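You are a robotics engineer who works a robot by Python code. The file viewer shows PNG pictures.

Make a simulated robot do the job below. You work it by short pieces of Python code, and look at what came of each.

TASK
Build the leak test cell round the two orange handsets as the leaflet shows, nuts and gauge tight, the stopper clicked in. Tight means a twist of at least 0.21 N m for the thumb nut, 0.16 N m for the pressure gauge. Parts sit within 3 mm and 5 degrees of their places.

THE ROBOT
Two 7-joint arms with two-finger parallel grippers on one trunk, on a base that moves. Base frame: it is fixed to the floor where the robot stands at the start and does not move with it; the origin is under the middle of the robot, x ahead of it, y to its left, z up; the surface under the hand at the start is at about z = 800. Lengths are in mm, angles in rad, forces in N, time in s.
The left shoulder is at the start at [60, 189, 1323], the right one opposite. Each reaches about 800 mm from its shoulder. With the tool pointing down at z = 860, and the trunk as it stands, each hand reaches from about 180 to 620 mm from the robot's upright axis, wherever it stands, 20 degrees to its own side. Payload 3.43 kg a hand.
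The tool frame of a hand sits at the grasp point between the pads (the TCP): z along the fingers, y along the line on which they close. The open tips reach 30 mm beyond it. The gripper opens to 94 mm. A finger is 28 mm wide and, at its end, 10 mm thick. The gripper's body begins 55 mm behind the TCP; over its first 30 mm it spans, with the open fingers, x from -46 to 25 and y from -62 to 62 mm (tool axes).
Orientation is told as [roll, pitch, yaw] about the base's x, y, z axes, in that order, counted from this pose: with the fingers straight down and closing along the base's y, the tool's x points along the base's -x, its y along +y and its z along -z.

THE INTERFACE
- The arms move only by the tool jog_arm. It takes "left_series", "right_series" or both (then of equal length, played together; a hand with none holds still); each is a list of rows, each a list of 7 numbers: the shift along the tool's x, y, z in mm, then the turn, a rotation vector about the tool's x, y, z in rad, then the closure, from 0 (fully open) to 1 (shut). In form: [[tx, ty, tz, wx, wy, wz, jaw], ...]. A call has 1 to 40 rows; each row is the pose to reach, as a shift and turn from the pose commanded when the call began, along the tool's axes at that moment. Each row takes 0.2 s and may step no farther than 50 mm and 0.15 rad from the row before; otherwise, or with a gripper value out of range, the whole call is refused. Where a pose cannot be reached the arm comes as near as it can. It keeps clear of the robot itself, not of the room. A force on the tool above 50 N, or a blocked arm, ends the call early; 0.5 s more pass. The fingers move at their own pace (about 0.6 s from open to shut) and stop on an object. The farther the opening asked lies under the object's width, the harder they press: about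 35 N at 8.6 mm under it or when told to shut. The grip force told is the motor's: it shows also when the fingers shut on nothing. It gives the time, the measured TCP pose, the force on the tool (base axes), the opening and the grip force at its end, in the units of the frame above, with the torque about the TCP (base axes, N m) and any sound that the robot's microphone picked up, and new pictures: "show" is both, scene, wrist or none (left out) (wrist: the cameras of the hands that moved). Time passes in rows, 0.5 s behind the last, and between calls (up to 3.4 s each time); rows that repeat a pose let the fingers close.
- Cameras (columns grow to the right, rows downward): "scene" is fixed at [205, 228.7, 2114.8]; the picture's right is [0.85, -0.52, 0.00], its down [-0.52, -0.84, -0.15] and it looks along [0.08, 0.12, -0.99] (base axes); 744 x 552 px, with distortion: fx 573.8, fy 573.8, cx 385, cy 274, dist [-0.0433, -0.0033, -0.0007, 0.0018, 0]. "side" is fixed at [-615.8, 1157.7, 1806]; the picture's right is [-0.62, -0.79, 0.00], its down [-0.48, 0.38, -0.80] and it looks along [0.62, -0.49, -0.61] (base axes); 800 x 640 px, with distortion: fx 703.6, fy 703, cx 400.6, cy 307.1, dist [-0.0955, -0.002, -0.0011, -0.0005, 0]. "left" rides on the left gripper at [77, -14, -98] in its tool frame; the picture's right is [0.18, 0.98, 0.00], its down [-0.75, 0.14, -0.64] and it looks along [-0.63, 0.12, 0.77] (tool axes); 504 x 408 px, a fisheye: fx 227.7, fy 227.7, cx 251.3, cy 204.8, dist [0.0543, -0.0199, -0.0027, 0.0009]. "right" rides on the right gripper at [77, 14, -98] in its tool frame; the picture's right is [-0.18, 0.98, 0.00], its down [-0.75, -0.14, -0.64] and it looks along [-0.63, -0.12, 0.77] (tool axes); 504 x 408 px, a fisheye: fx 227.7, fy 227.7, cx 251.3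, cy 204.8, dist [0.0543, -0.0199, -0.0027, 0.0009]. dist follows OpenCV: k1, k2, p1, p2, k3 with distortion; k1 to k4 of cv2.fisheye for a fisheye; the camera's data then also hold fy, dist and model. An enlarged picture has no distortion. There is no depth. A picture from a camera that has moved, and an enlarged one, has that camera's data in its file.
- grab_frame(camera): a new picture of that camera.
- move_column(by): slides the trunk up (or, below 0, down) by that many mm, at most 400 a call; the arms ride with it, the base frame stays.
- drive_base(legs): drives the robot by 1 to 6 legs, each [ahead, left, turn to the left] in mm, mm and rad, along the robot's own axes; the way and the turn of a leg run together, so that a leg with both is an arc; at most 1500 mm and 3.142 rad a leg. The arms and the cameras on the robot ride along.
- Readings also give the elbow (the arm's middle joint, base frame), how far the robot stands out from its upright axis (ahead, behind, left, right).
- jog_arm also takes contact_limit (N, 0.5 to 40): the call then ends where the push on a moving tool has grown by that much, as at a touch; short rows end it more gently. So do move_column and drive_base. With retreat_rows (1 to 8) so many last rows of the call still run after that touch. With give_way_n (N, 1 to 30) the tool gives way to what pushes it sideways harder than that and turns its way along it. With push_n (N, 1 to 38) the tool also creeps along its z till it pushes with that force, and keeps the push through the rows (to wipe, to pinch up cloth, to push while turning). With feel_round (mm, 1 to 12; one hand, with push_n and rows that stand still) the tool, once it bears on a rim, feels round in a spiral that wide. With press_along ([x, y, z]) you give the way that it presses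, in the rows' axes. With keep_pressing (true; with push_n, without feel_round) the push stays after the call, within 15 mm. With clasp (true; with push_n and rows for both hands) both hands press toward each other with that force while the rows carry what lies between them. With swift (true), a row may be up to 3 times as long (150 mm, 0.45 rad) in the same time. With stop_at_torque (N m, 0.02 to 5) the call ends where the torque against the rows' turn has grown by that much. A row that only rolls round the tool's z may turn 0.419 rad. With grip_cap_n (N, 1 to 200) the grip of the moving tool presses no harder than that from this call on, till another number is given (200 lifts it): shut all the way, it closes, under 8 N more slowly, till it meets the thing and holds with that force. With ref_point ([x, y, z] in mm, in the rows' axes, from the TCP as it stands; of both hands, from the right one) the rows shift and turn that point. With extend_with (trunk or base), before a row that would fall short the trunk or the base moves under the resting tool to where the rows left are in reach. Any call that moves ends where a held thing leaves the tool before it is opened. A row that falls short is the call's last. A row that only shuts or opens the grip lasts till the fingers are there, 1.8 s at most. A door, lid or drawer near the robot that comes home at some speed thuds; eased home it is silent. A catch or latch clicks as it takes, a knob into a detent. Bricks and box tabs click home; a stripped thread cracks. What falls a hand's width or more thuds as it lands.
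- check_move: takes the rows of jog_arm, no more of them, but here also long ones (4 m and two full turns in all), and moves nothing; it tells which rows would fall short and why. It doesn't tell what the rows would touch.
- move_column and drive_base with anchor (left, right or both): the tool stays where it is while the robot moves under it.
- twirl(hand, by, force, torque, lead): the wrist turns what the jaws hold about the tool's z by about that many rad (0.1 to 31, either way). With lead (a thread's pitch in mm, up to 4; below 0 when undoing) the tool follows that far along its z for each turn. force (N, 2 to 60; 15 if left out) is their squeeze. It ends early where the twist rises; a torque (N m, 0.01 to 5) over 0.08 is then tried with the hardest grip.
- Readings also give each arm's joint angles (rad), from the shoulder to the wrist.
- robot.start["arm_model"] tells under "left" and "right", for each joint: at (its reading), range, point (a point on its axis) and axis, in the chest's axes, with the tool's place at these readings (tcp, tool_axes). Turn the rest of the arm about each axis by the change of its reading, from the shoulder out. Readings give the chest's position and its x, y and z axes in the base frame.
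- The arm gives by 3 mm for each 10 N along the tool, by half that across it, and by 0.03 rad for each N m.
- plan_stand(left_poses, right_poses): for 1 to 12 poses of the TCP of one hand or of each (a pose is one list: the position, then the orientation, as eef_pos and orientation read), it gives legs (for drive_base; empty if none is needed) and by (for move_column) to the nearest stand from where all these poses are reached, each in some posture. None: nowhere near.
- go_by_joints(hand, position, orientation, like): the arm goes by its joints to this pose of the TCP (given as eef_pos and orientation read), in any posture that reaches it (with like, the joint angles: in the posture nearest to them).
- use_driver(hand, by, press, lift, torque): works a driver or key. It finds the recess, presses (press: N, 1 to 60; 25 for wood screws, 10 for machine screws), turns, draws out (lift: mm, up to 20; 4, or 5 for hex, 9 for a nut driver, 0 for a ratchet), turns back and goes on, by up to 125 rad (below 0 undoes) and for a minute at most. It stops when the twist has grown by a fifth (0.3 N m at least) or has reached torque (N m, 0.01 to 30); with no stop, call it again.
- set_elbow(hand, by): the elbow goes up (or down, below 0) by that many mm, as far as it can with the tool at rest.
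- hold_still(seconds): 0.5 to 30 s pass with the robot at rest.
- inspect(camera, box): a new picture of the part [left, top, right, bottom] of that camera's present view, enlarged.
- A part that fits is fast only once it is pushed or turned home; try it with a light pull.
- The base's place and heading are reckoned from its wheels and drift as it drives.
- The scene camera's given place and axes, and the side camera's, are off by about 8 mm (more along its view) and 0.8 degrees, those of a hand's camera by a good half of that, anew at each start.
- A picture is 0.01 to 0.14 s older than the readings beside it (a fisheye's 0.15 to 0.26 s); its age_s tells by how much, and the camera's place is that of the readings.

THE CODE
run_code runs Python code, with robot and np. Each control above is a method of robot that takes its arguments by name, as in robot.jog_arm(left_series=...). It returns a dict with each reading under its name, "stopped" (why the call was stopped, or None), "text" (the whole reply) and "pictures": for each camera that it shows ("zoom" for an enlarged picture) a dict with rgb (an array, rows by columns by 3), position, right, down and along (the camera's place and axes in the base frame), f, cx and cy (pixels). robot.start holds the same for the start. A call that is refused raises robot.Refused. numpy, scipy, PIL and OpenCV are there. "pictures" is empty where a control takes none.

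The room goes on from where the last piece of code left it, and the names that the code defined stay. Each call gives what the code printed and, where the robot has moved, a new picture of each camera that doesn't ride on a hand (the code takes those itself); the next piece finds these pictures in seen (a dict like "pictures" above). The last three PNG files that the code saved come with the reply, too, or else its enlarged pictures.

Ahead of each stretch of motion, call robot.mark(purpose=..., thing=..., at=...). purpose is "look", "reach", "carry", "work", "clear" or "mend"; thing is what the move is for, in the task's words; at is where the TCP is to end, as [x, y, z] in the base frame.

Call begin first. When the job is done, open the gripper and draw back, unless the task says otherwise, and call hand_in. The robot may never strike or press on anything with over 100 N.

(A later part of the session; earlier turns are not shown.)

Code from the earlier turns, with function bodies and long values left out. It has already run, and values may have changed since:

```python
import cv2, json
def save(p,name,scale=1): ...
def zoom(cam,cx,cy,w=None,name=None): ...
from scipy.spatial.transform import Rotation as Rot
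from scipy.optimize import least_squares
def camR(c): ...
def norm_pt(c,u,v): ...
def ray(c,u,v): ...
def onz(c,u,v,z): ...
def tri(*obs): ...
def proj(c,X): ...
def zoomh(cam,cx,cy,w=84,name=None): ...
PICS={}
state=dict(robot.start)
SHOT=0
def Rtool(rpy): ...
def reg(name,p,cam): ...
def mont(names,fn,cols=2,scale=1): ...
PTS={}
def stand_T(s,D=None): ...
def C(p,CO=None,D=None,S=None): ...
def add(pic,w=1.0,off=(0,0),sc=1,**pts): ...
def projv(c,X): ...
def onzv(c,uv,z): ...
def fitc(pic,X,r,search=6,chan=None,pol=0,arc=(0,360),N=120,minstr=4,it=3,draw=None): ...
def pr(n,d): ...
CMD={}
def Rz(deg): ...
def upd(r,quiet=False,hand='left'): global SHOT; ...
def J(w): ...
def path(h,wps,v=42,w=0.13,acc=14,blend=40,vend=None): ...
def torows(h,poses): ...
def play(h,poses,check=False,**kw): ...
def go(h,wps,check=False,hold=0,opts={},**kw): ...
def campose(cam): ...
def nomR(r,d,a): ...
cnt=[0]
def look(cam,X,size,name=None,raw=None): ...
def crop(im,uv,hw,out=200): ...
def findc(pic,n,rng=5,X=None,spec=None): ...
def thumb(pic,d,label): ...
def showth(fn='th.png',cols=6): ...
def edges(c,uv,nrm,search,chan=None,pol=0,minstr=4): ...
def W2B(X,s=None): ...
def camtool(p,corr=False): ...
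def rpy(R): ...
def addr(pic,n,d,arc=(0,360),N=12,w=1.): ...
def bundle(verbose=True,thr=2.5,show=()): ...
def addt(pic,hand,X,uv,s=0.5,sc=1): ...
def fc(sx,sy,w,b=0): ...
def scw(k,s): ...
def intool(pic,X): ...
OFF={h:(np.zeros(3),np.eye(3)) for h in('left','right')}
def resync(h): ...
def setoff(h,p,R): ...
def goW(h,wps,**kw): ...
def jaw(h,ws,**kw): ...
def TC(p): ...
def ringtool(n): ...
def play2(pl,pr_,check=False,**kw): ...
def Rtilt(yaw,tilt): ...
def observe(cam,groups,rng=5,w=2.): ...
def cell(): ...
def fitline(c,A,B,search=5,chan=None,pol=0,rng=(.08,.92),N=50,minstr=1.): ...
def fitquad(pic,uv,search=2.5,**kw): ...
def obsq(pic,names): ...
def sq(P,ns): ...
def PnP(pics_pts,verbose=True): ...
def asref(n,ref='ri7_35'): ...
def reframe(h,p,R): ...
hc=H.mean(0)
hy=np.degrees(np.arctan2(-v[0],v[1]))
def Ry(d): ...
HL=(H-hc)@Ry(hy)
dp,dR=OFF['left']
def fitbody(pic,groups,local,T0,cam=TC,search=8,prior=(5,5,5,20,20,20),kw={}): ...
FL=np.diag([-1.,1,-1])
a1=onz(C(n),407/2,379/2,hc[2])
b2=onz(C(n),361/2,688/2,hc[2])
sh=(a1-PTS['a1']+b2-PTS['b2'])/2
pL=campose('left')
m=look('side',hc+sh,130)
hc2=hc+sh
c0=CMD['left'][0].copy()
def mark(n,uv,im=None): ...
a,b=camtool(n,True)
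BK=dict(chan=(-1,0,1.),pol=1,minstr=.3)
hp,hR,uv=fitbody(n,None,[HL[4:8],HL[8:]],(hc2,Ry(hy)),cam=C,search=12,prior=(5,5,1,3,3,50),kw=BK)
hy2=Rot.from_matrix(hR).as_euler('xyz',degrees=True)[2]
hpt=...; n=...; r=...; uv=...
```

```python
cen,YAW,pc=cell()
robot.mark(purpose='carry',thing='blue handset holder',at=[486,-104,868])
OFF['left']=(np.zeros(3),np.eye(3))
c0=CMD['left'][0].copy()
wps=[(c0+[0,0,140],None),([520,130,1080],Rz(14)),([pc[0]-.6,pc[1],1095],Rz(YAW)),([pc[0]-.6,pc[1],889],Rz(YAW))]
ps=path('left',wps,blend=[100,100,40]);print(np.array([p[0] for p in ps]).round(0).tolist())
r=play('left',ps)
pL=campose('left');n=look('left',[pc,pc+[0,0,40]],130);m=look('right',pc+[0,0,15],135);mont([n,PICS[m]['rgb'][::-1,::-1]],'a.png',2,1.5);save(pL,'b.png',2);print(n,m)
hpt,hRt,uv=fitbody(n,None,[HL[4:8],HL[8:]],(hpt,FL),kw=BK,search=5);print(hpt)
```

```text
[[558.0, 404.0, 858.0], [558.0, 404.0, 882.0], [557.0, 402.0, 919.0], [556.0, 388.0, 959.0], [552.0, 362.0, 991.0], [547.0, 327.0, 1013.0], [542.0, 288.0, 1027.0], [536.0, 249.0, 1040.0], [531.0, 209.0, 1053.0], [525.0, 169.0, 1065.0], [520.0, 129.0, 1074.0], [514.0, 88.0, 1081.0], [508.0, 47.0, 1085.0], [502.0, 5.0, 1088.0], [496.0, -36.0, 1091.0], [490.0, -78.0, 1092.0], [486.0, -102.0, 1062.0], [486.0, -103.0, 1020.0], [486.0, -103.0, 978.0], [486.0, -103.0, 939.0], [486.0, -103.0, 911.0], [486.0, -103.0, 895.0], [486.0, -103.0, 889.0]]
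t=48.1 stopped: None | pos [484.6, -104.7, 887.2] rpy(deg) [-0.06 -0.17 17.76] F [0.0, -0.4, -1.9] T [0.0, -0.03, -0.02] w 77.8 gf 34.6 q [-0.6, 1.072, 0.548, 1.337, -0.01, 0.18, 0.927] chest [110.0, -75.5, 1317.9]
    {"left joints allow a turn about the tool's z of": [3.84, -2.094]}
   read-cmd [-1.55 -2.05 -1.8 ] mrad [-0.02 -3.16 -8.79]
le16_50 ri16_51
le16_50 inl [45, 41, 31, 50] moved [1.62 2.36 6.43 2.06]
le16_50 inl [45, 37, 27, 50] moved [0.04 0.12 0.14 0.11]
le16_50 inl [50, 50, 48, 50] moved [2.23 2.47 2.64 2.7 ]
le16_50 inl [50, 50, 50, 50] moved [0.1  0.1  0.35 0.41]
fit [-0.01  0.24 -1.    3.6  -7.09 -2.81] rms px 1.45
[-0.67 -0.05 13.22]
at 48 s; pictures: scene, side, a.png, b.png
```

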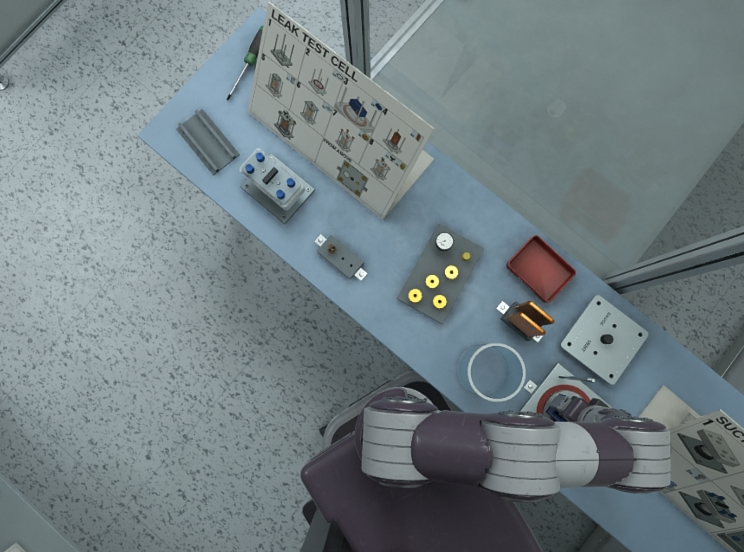

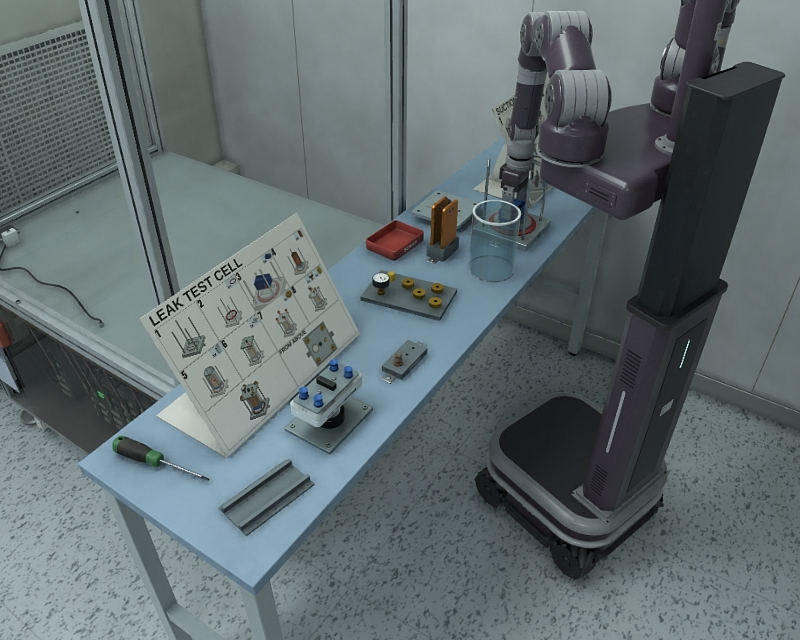

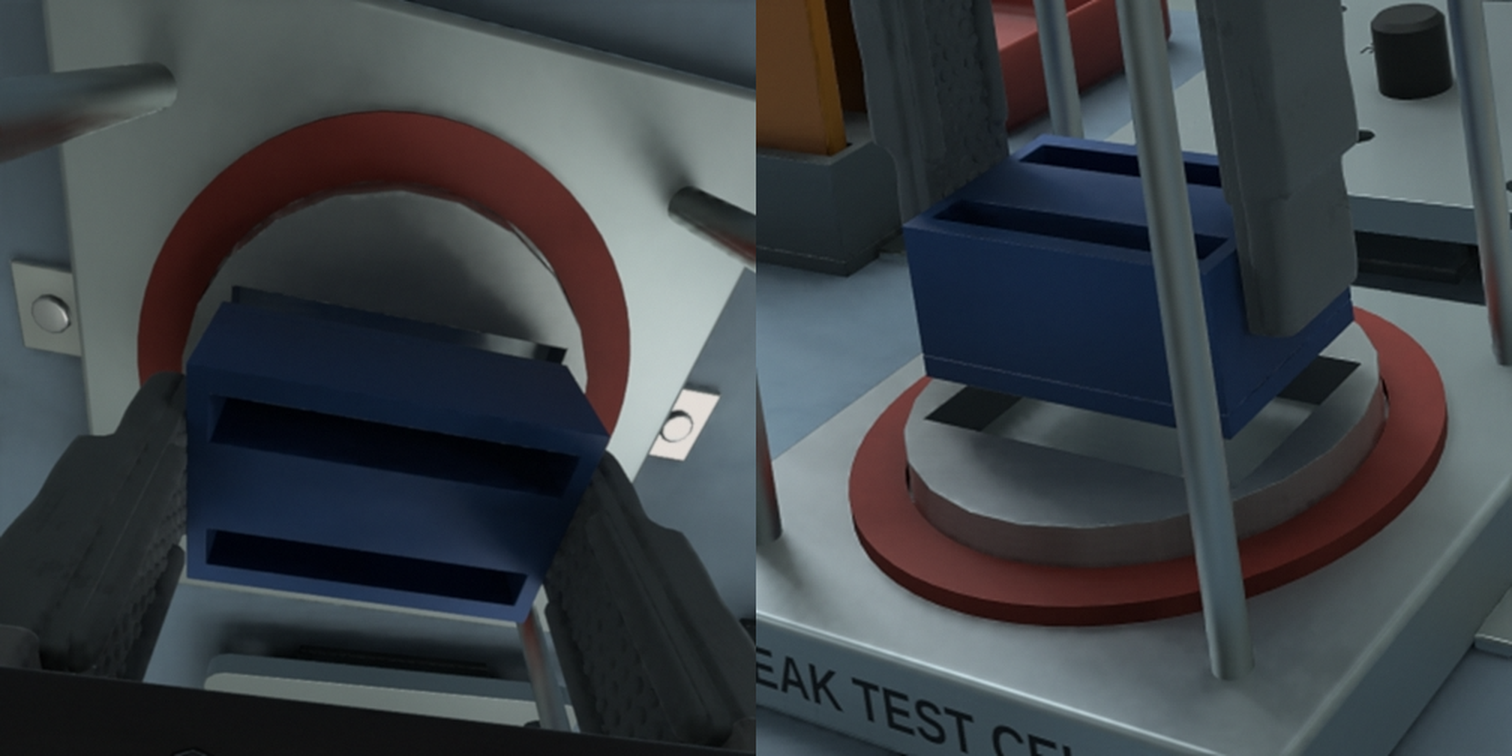

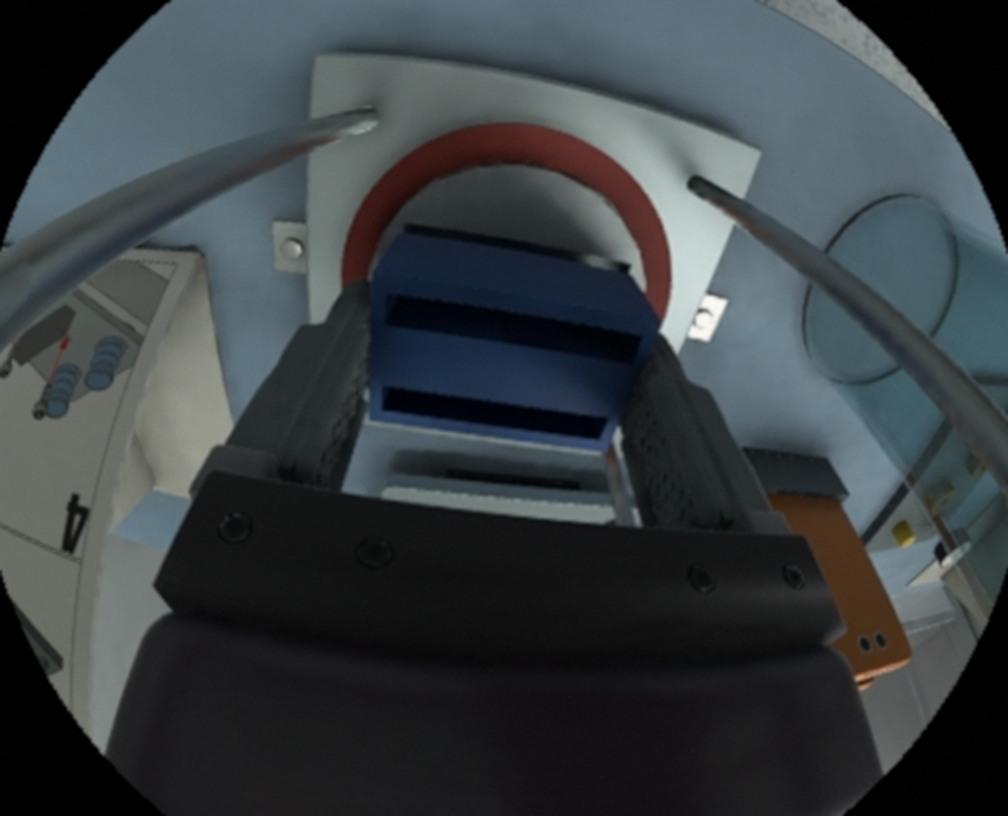

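```python
def L_(u,v,sc=1.5,off=0): return np.array([(u-off+.5)/sc-.5,(v+.5)/sc-.5])
def R_(u,v,sc=1.5,off=756): return 503-L_(u,v,sc,off)
def regR(m,pts):
    """right picture: reference pose of shot 7, turned a little to fit known points"""
    p=PICS[m];q=C('ri7_35');c=dict(q);c.update(f=p['f'],cx=p['cx'],cy=p['cy'],rgb=p['rgb'])
    def mk(x):
        d=dict(c);R=Rot.from_rotvec(x[3:]*1e-3).as_matrix()@q['R'];d.update(position=q['position']+x[:3],right=R[:,0],down=R[:,1],along=R[:,2],R=R);return d
    s=least_squares(lambda x:np.r_[np.concatenate([(projv(mk(x),X)[0]-uv)*1.5 for X,uv in pts]),x/np.array([.8,.8,.8,1.5,1.5,1.5])],np.zeros(6));print('regR',s.x,s.fun[:-6]/1.5);return mk(s.x)
pt,Rt=PnP([(n,PTS['p3'],L_(232,285.5),2),(n,PTS['p4'],L_(568,349),2)])
cR=regR(m,[(PTS['p4'],R_(923,419)),(PTS['p2'],R_(1361,363)),(PTS['p3'],R_(1236,485))])
def loc(X): return (np.array(X)-pc)@Ry(YAW)
for nm,a,b in[('bot+y',(565,365.5),(925,375)),('bot-y',(224,301),(1230,438)),('h1',(609,437),(904,225)),('h2',(531,623),(1043,134))]:
    X,e=tri((C(n),*L_(*a)),(cR,*R_(*b)));print(nm,loc(X),e,'tool',intool(n,X))
setoff('left',pt,Rt);print(loc(pt))
```

```text
pnp [-0.56 -2.6   0.08  0.27  2.11 -0.6 ] res [-0.17 -0.95  0.02  1.  ]
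regR [-0.7   0.24 -0.04  1.07  0.39 -0.27] [-0.47  0.77 -0.69  0.69  1.19 -1.35]
bot+y [-25.73  36.89  10.26] [0.4, 0.4] tool [24.78 38.01 45.9 ]
bot-y [-25.16 -39.8    9.68] [0.1, 0.1] tool [ 23.98 -38.67  46.59]
h1 [-25.5   37.03  43.49] [0.1, 0.1] tool [24.39 38.11 12.67]
h2 [25.14 39.35 42.73] [0.8, 0.8] tool [-26.23  40.59  13.67]
true [ 485.89 -104.13  888.19] [-0.08 -0.28 18.09] off [-0.26 -1.48 -0.81] [ 0.13 -5.03 -3.12]
[-1.28 -1.13 56.33]
at 48 s; pictures: none, as the robot has not moved
```

```python
def wl(d): return Ry(YAW)@np.array(d,float)
c0,Rc,j0=CMD['left']
ps=[(c0+wl(d),Rc,j0) for d in [(.5,.9,-2),(.7,1.3,-5),(.7,1.3,-8),(.7,1.3,-11),(.7,1.3,-14),(.7,1.3,-17),(.7,1.3,-19.5),(.7,1.3,-21),(.7,1.3,-22.2),(.7,1.3,-23.2),(.7,1.3,-24)]]
r=play('left',ps,contact_limit=4)
n=look('left',[pc,pc+[0,0,20]],130);m=look('right',pc+[0,0,15],135);mont([n,PICS[m]['rgb'][::-1,::-1]],'a.png',2,1.5)
```

```text
t=49.7 stopped: stopped in row 6 (left hand): the force on the tool changed by as much as was asked; the commanded pose now lies on the row's line, as far along as the tool got | pos [484.3, -104.6, 877.8] rpy(deg) [ 0.06 -0.17 17.65] F [-0.5, 0.8, 0.2] T [0.02, 0.02, 0.0] w 77.8 gf 34.1 q [-0.6, 1.103, 0.545, 1.311, -0.01, 0.18, 0.927] chest [110.1, -75.4, 1317.9]
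    {"left joints allow a turn about the tool's z of": [3.84, -2.094], 'stopped in row 6 (left hand)': "the force on the tool changed by as much as was asked; the commanded pose now lies on the row's line, as far along as the tool got"}
at 50 s; pictures: scene, side, a.png
```

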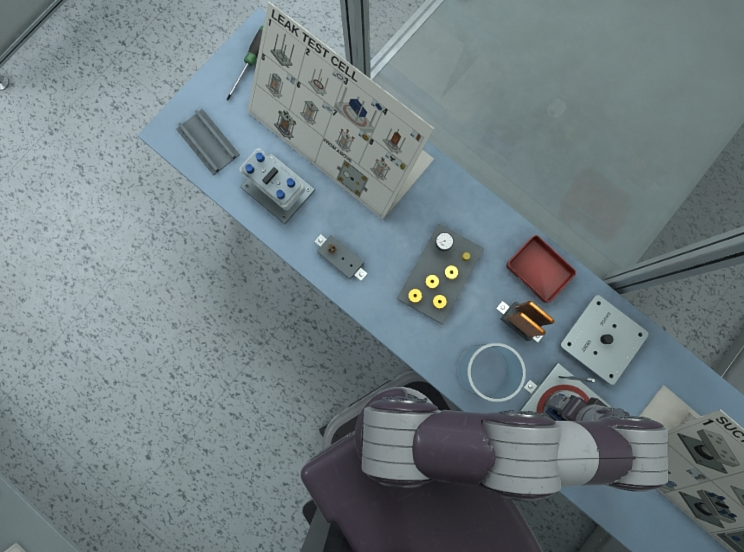

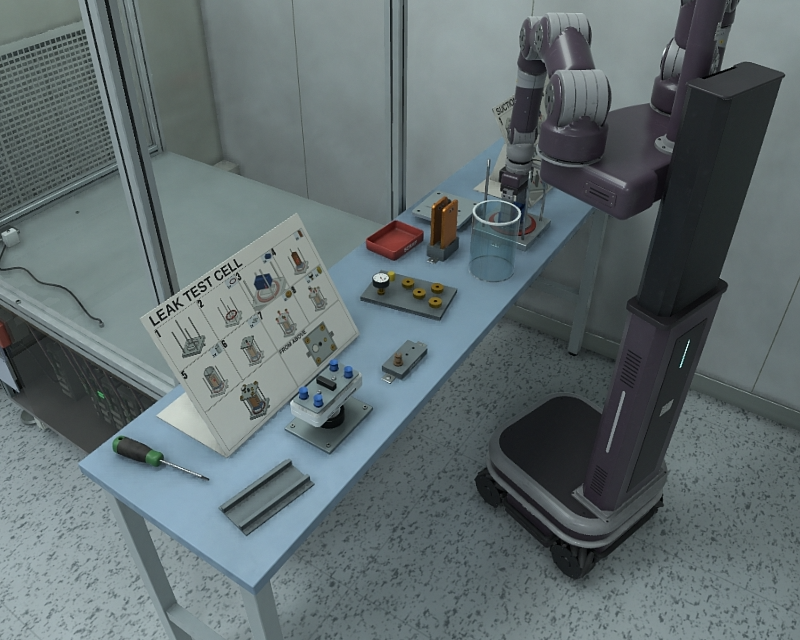

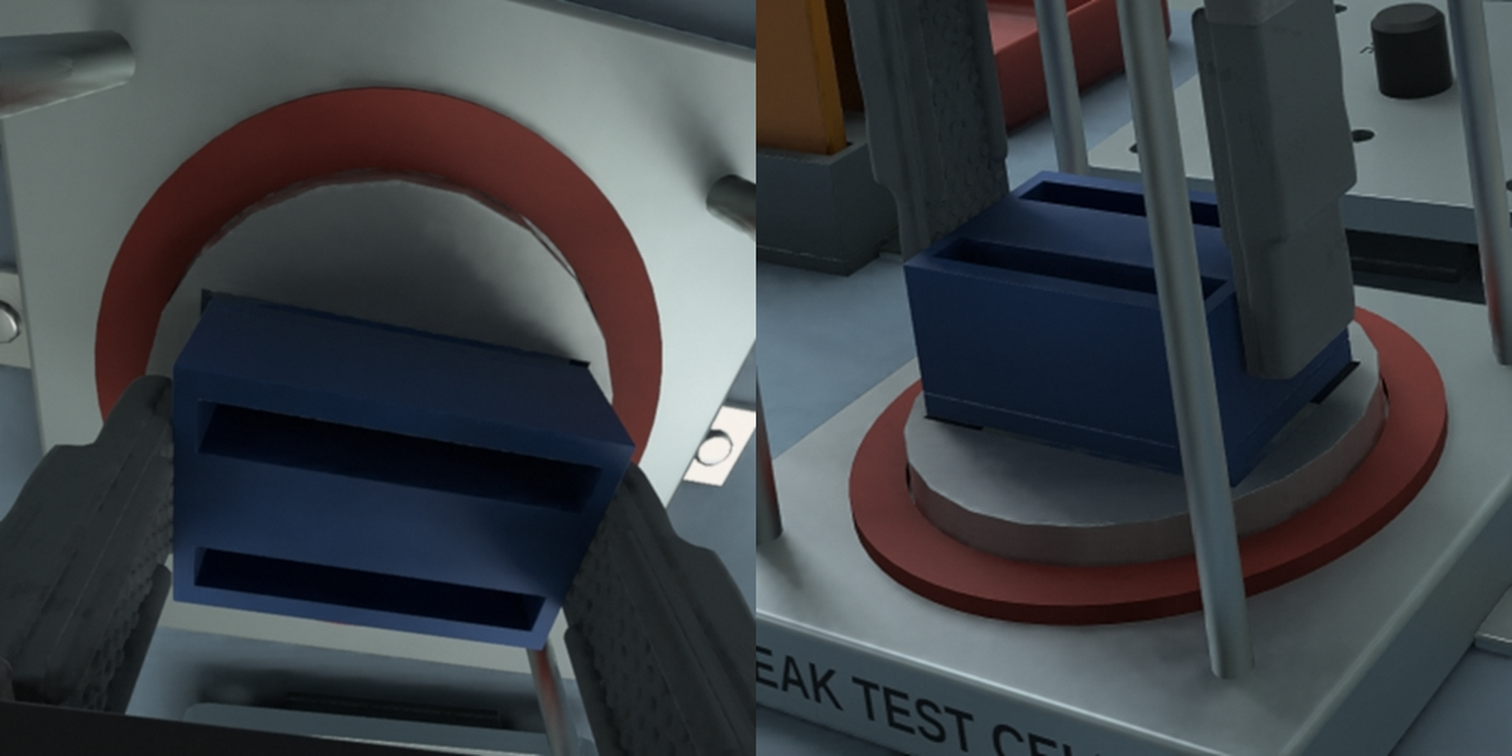

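```python
def look(cam,X,size,name=None,raw=None,minw=70):
    raw=raw or PICS.get('%s_raw%d'%(cam,SHOT)) or campose(cam); c=C(raw); X=np.atleast_2d(X)
    d=np.array([[1,0,0],[-1,0,0],[0,1,0],[0,-1,0],[.7,.7,0],[-.7,.7,0],[.7,-.7,0],[-.7,-.7,0]])*size/2
    uv=proj(c,(X[:,None]+d[None]).reshape(-1,3)); lo,hi=uv.min(0),uv.max(0); m=(lo+hi)/2; H,W=raw['rgb'].shape[:2]
    if cam in('left','right'): w=h=max((hi-lo).max(),minw)
    else: w=max((hi-lo)[0],(hi-lo)[1]*W/H,W/6*minw/70); h=w*H/W
    box=[int(max(0,m[0]-w/2)),int(max(0,m[1]-h/2)),int(min(W,m[0]+w/2)),int(min(H,m[1]+h/2))]
    cnt[0]+=1; name=name or '%s%d_%d'%(cam[:2],SHOT,cnt[0])
    reg(name,robot.inspect(camera=cam,box=box)['pictures']['zoom'],cam); return name
def bright(n,flip=False,g=.6):
    im=PICS[n]['rgb'] if isinstance(n,str) else n
    im=(255*(im/255.)**g).astype(np.uint8); return im[::-1,::-1] if flip else im
a=[look('left',PTS[k],12,minw=36) for k in('p3','p4')];b=[look('right',PTS[k],12,minw=24) for k in('p4','p3','p2')]
mont([bright(x) for x in a]+[bright(x,True) for x in b],'a.png',3);print(a,b,[PICS[x]['f'] for x in a+b])
```

```text
['le17_54', 'le17_55'] ['ri17_56', 'ri17_57', 'ri17_58'] [1880.1, 1880.1, 1880.1, 1880.1, 1880.1]
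at 50 s; pictures: a.png
```

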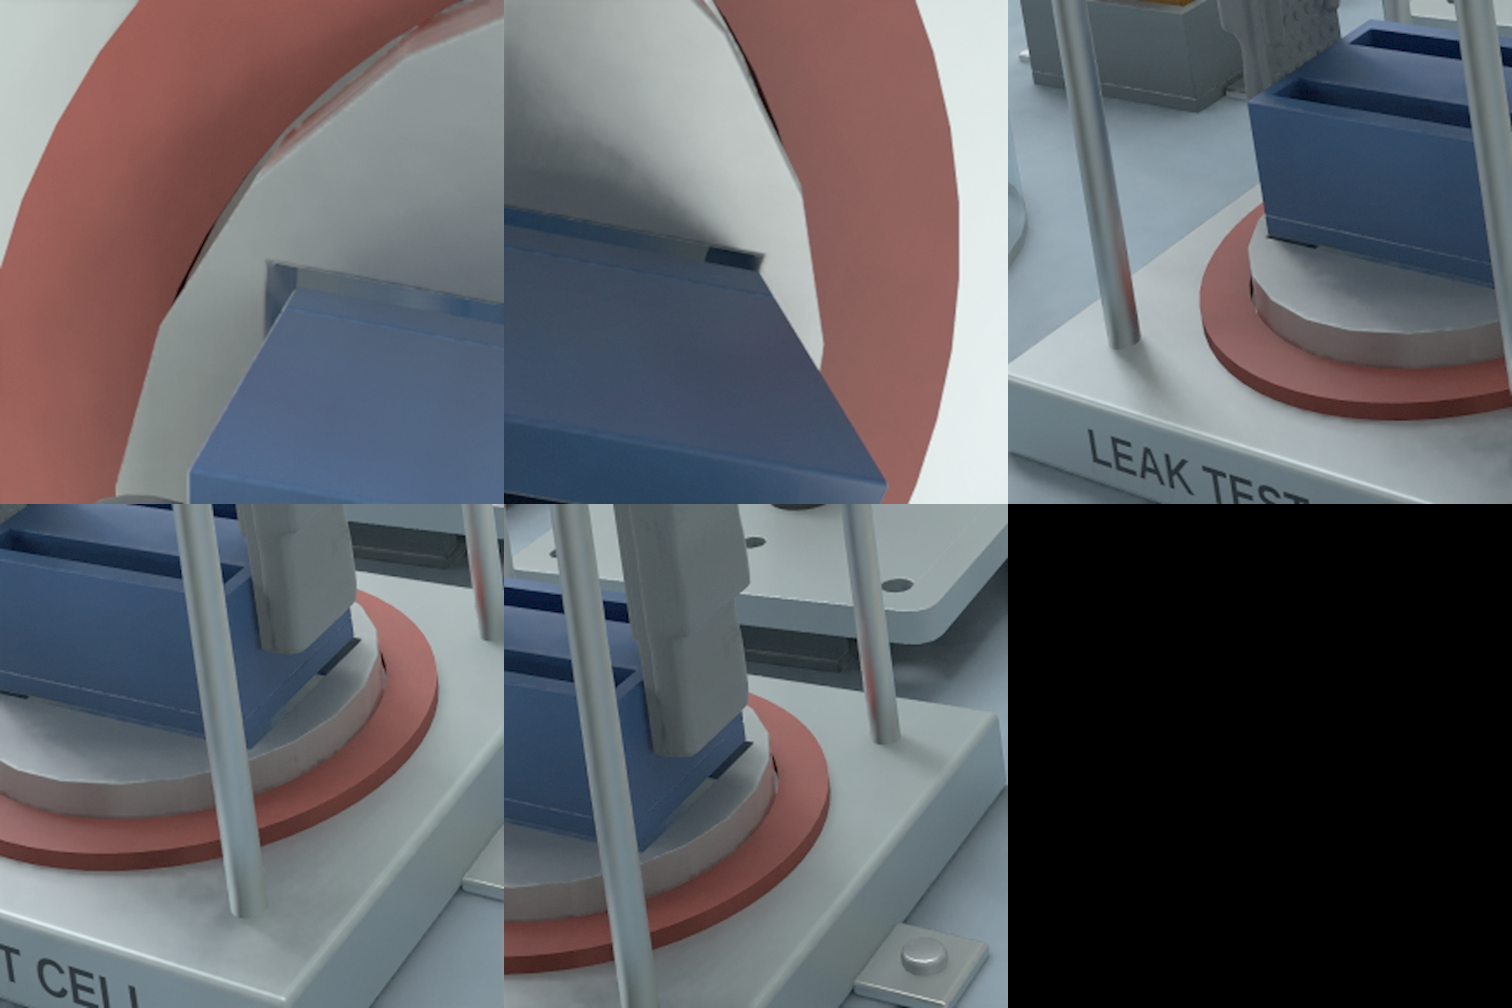

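```python
pt,Rt=PnP([(a[0],PTS['p3'],np.array([266,259]),1),(a[1],PTS['p4'],np.array([261,254]),1)]);print(loc(pt),rpy(Rt))
for pic,uv in[(a[0],(266,259)),(a[0],(297,288)),(a[1],(261,254)),(a[1],(255,273))]: print(loc(onz(C(pic),*uv,pc[2])))
cR=regR(b[1],[(PTS['p2'],R_(362,639-504,1,0))])
print(loc(onz(cR,*R_(354,637-504,1,0),pc[2])),loc(onz(cR,*R_(362,639-504,1,0),pc[2])))
print(camtool(a[0])[0],camtool('le16_50')[0])
```

```text
pnp [ 0.6  -0.23  0.02  0.04 -0.6  -2.14] res [ 0.07 -0.27 -0.04  0.38]
[-0.17  1.16 46.68] [ 0.11 -0.15 18.06]
[-25.75 -39.75   0.  ]
[-24.14 -37.52   0.  ]
[-25.75  39.77   0.  ]
[-24.25  39.88   0.  ]
regR [-0.19  0.23  0.12  0.32  0.04  0.46] [0.05 0.01]
[ 25.93 -37.44   0.  ] [ 25.68 -39.81   0.  ]
[ 484.65 -102.12  878.59] [ 485.46 -102.28  888.18]
at 50 s; pictures: none, as the robot has not moved
```

```python
CMD['left']=[pt.copy(),Rc,j0];OFF['left']=(np.zeros(3),np.eye(3))
import re
def play(h,poses,check=False,**kw):
    rows=torows(h,poses)
    if check: print(len(rows),'rows:',robot.check_move(**{h+'_series':rows})['text']); return
    rd0=np.array(state[h+'_eef_pos']);c0=CMD[h]
    r=robot.jog_arm(**{h+'_series':rows},**kw); upd(r,hand=h); CMD[h]=[np.array(poses[-1][0]),poses[-1][1],poses[-1][2]]
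    if r['stopped'] or 'push_n' in kw or 'give_way_n' in kw:
        got=c0[0]+np.array(r[h+'_eef_pos'])-rd0
        mm=re.search(r'row (\d+)',r['stopped'] or ''); k=int(mm.group(1)) if mm else len(poses)
        P=np.array([c0[0]]+[p[0] for p in poses[:k]]); D=np.concatenate([np.linspace(P[i],P[i+1],30) for i in range(len(P)-1)])
        i=np.linalg.norm(D-got,axis=1).argmin(); p=D[i].copy(); kk=min(k,len(poses))-1
        if 'push_n' in kw: p=np.array(poses[kk][0]);p[2]=got[2]
        if 'give_way_n' in kw or 'feel_round' in kw: p=got
        CMD[h]=[p,poses[kk][1],poses[kk][2]]
    return r
def upd(r,quiet=False,hand='left'):
    global SHOT
    for k,v in r.items():
        if k not in('pictures',): state[k]=v
    SHOT+=1;h=hand
    if not quiet:
        print('t=%.1f'%r['clock'],'stopped:',r['stopped'],'| pos',r[h+'_eef_pos'],'rpy',np.degrees(r[h+'_orientation']),'F',r[h+'_wrist_force'],'T',r[h+'_ft_torque'],'w',r[h+'_grip_width'],'gf',r[h+'_grasp_force'],'q',r[h+'_joint angles'])
        ex={k:v for k,v in r.items() if k not in robot.start and not k.startswith(('right_mean','stopped in')) and 'allow a turn' not in k}
        if ex: print('   ',ex)
    return r
def rel(ds,**kw):
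    c0,Rc,j0=CMD['left'];return play('left',[(c0+wl(d),Rc,j0) for d in ds],**kw)
r=rel([(-.35,-.55,.4),(-.7,-1.1,.4)])
a=[look('left',PTS[k],12,minw=36) for k in('p3','p4')];b=look('right',pc,12,minw=24)
mont([bright(x) for x in a]+[bright(b,True)],'a.png',3)
```

```text
t=50.5 stopped: None | pos [485.1, -106.0, 879.7] rpy [-0.11 -0.34 17.65] F [-0.3, 0.8, -1.2] T [0.0, 0.01, -0.01] w 77.8 gf 34.4 q [-0.604, 1.1, 0.546, 1.312, -0.014, 0.176, 0.932]
at 51 s; pictures: scene, side, a.png
```

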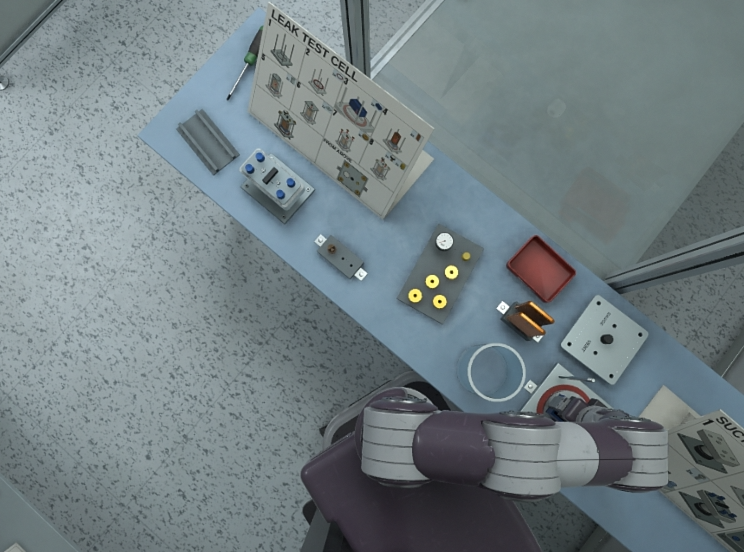

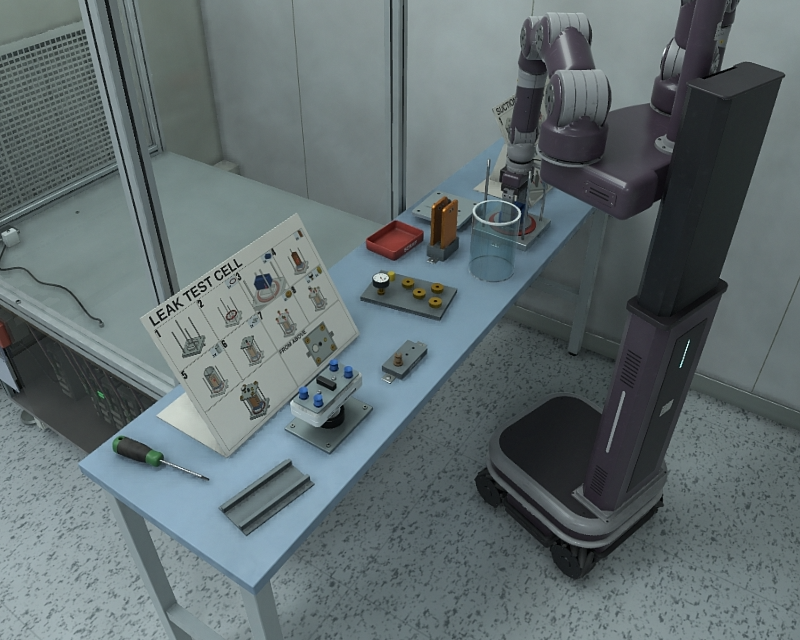

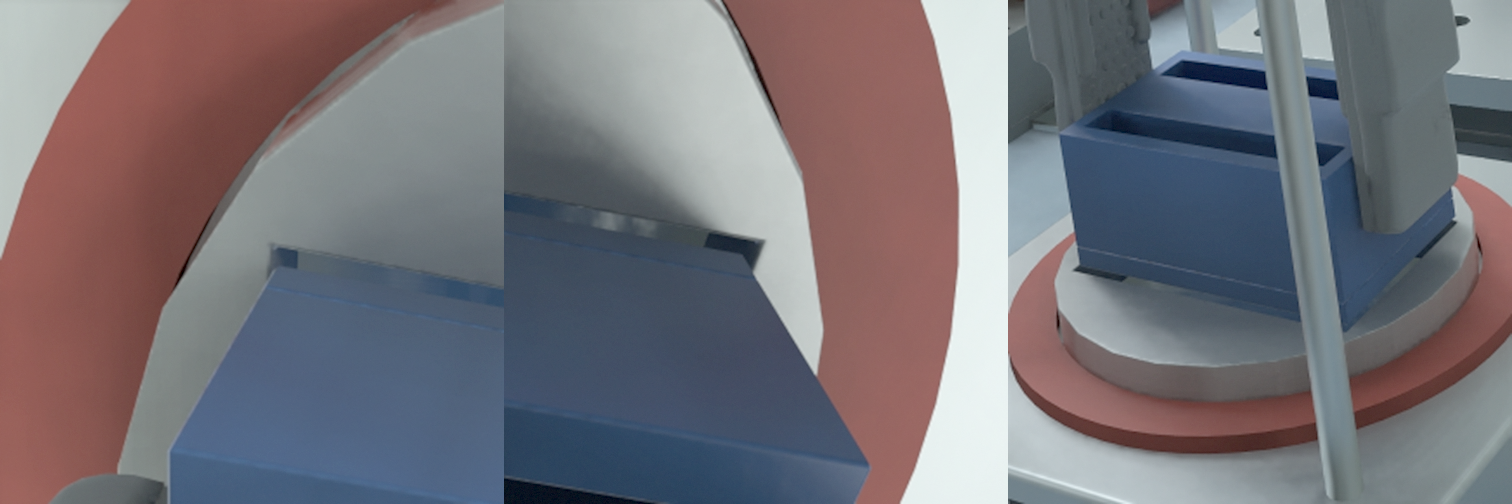

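```python
r=rel([(0,.2,-z) for z in(1.5,3.5,6,9,11.5,13,14.2,15.2,16)],contact_limit=4)
n=look('left',[pc,pc+[0,0,20]],130);m=look('right',pc+[0,0,15],135);mont([n,PICS[m]['rgb'][::-1,::-1]],'a.png',2,1.5)
```

```text
t=52.8 stopped: stopped in row 9 (left hand): the force on the tool changed by as much as was asked; the commanded pose now lies on the row's line, as far along as the tool got | pos [486.1, -104.9, 866.2] rpy [-0.11 -0.29 17.65] F [1.3, 0.5, -1.2] T [-0.02, 0.04, -0.01] w 77.8 gf 34.2 q [-0.604, 1.145, 0.539, 1.276, -0.01, 0.176, 0.929]
at 53 s; pictures: scene, side, a.png
```

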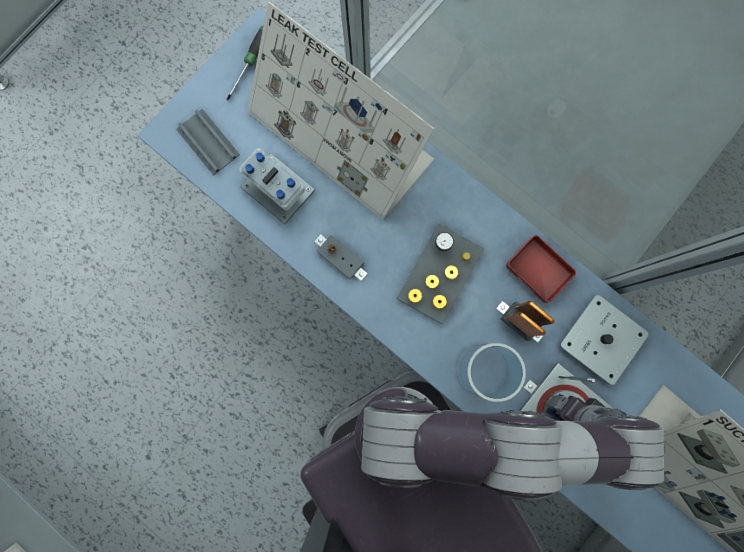

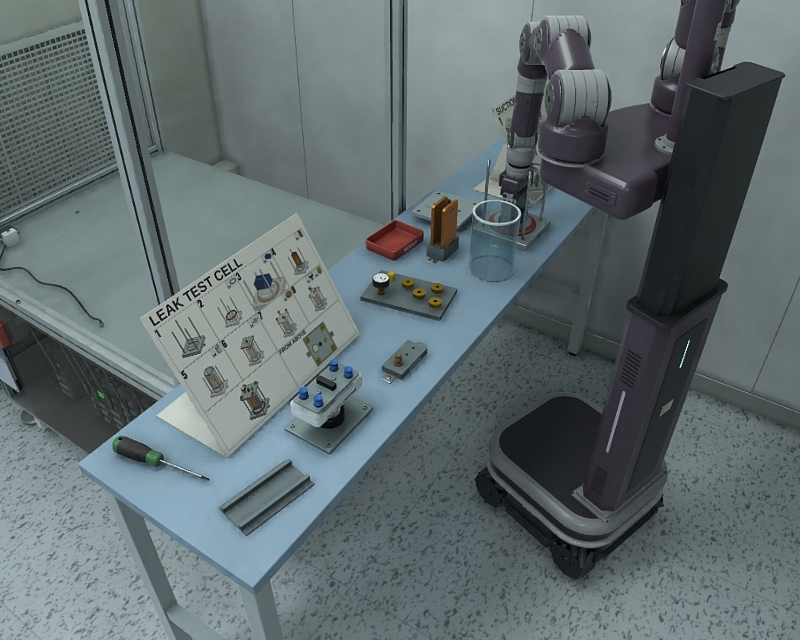

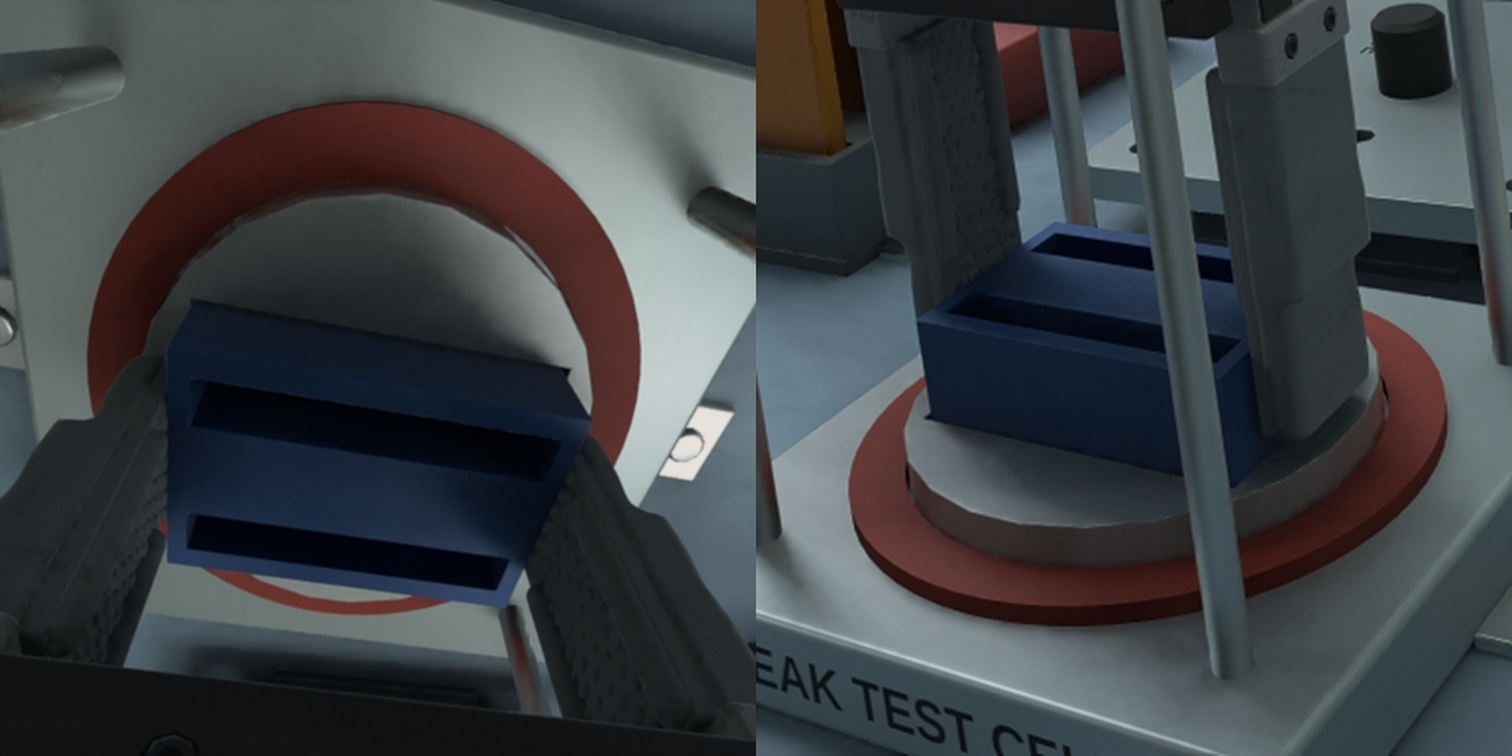

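```python
for nm,a_,b_ in[('near l',(361,304),(218.5,181)),('near r',(413,347),(236,166)),('far l',(447,196),(157.5,160)),('far r',(499,239),(174.5,146.5))]:
    print(nm,*tri((C('s7'),*a_),(C('d7'),*b_)))
for nm,a_,b_ in[('rack nl',(118,266),(405,525)),('rack nr',(388,477),(541,401)),('hs near base l',(161,252),(398,511)),('hs near base r',(397,440),(513,406)),('hs far base l',(243,152),(309,479))]:
    print(nm,*tri((C('s7'),*a_),(C('d8'),*b_)))
m=look('right',[[510,100,830],[510,100,950]],80);s=look('side',[[510,100,800],[510,100,960]],90);t_=look('scene',[[510,100,800],[510,100,960]],90,minw=40)
mont([bright(m,True),s,t_],'a.png',2);print(m,s,t_)
```

```text
near l [498.73 119.02 930.76] [0.1, 0.1]
near r [502.86 105.72 931.34] [0.1, 0.1]
far l [526.72 128.38 931.45] [0.1, 0.1]
far r [531.12 115.03 931.25] [0.1, 0.1]
rack nl [481.25 147.53 834.27] [1.2, 1.2]
rack nr [506.14  74.5  835.39] [0.2, 0.2]
hs near base l [490.54 143.93 833.12] [0.3, 0.3]
hs near base r [512.94  79.74 832.44] [0.3, 0.3]
hs far base l [519.15 153.02 833.09] [0.4, 0.4]
ri19_64 si19_65 sc19_66
at 53 s; pictures: a.png
```

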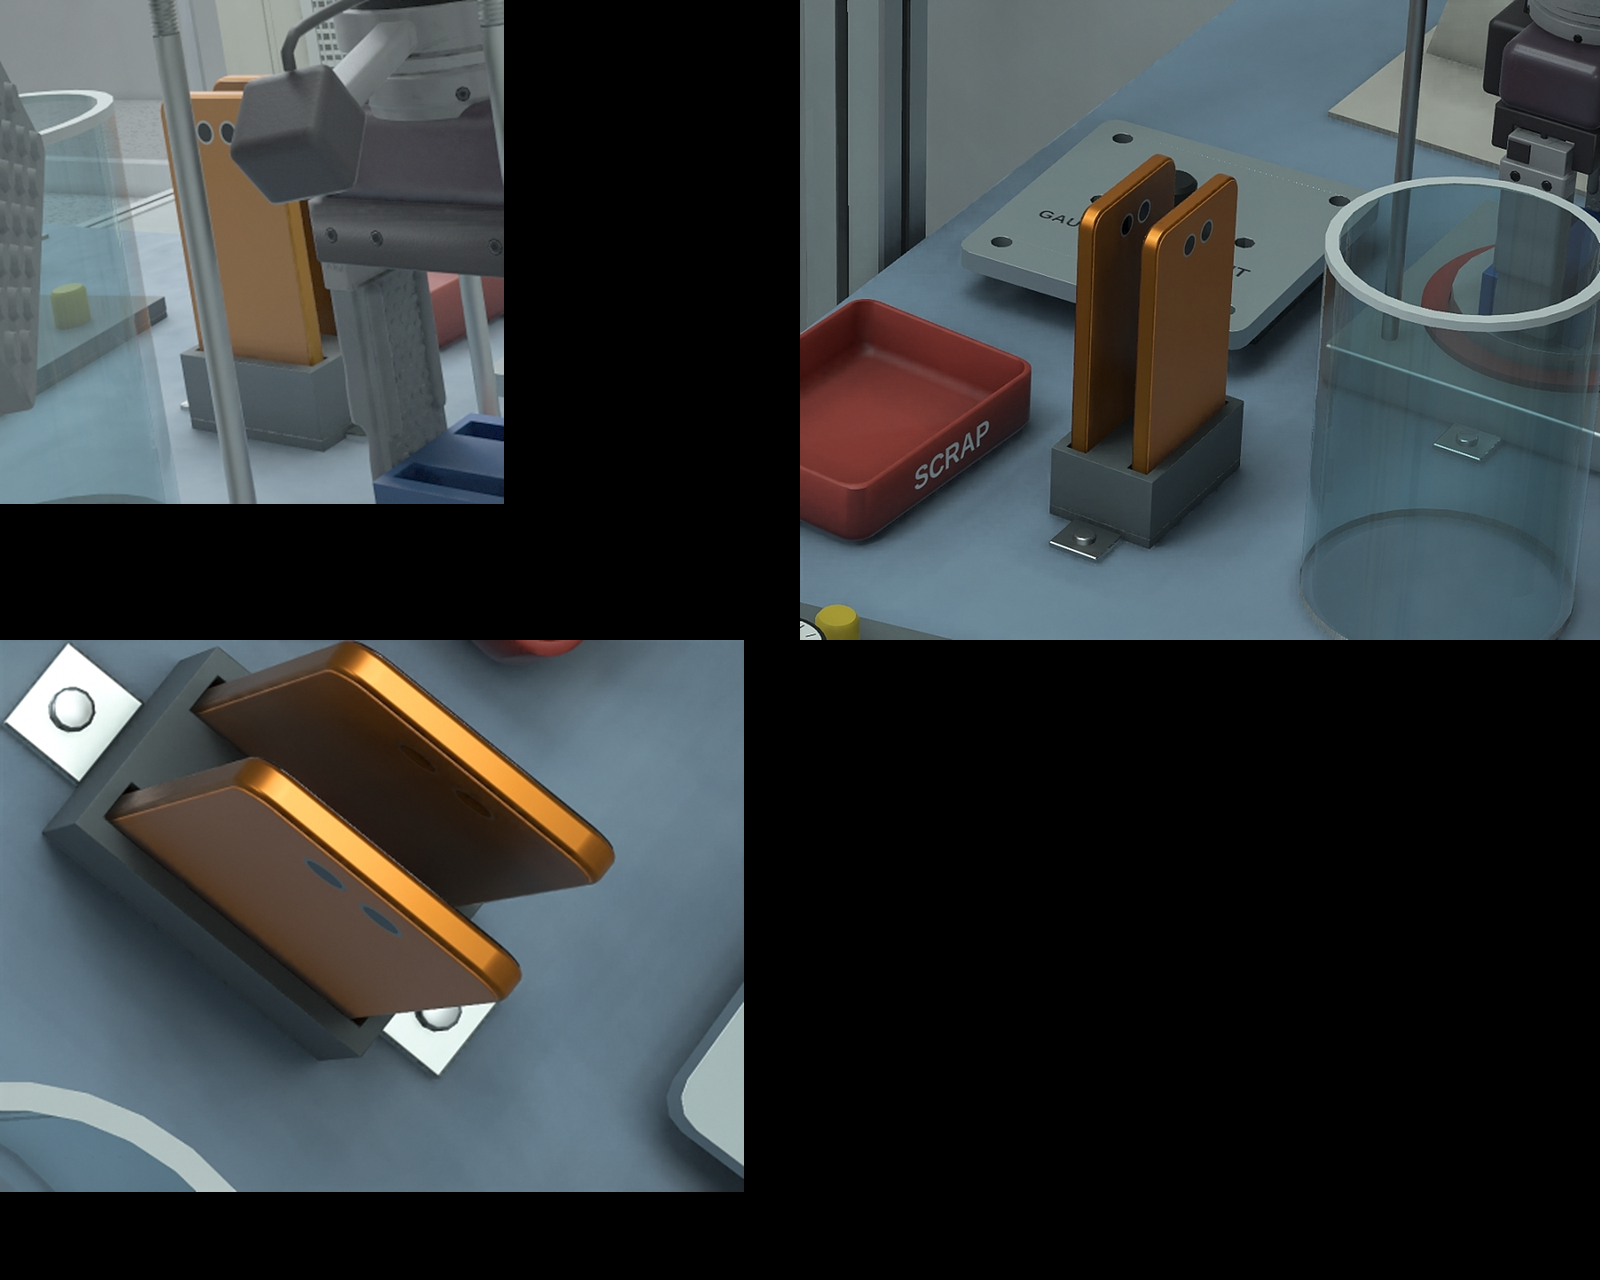

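```python
pt,Rt=PnP([(n,PTS['p3'],L_(190,298),2),(n,PTS['p4'],L_(572,368),2)]);print(loc(pt),rpy(Rt),CMD['left'][0],pt)
reframe('left',pt,CMD['left'][1])
RY=19.0; HSF=np.array([533.7,122.8,945.]);HSN=np.array([505.3,113.1,945.])
robot.mark(purpose='clear',thing='blue handset holder',at=[486,-104,1070])
r=jaw('left',[80,88])
robot.mark(purpose='reach',thing='far orange handset',at=[534,122,943])
c0=CMD['left'][0].copy()
ps=path('left',[([c0[0],c0[1],1085],None),([HSF[0]-8,HSF[1]-20,1070],Rz(RY)),(HSF+[0,0,42],Rz(RY))],blend=[40,55]);print(np.array([p[0] for p in ps]).round(0).tolist())
r=play('left',ps)
pL=campose('left');n=look('left',[HSF,HSN,HSN-[0,0,115]],90);print(n);save(PICS[n],'a.png',2)
m=look('right',pc+[0,0,15],90,minw=24);save(bright(m,True),'b.png',2);print(m)
```

```text
pnp [-0.33  1.28  0.09 -0.25  0.23 -2.56] res [ 0.15 -0.75  0.01  0.85]
[-0.65 -0.46 34.78] [-0.04 -0.3  18.07] [ 485.84 -102.68  865.44] [ 486.28 -103.3   866.64]
t=53.5 stopped: None | pos [485.2, -104.8, 865.7] rpy [-0.4   0.23 17.7 ] F [-0.2, -0.2, 0.0] T [0.01, -0.01, -0.02] w 87.2 gf 0.0 q [-0.595, 1.145, 0.539, 1.276, 0.035, 0.178, 0.876]
    {'left_mean force': [-0.14, 0.37, -0.02]}
[[486.0, -103.0, 876.0], [486.0, -103.0, 899.0], [486.0, -103.0, 936.0], [486.0, -103.0, 977.0], [486.0, -103.0, 1018.0], [487.0, -102.0, 1059.0], [492.0, -73.0, 1082.0], [500.0, -32.0, 1080.0], [508.0, 8.0, 1077.0], [515.0, 48.0, 1074.0], [523.0, 86.0, 1063.0], [529.0, 110.0, 1034.0], [532.0, 118.0, 1008.0], [533.0, 122.0, 992.0], [534.0, 123.0, 987.0]]
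t=57.0 stopped: None | pos [533.7, 118.8, 985.8] rpy [-0.06  0.   18.74] F [-0.4, -0.2, -0.4] T [-0.02, -0.03, 0.02] w 87.2 gf 0.0 q [0.026, 0.712, 0.593, 1.606, -0.002, 0.227, 0.309]
le21_67
ri21_68
at 57 s; pictures: scene, side, a.png, b.png
```

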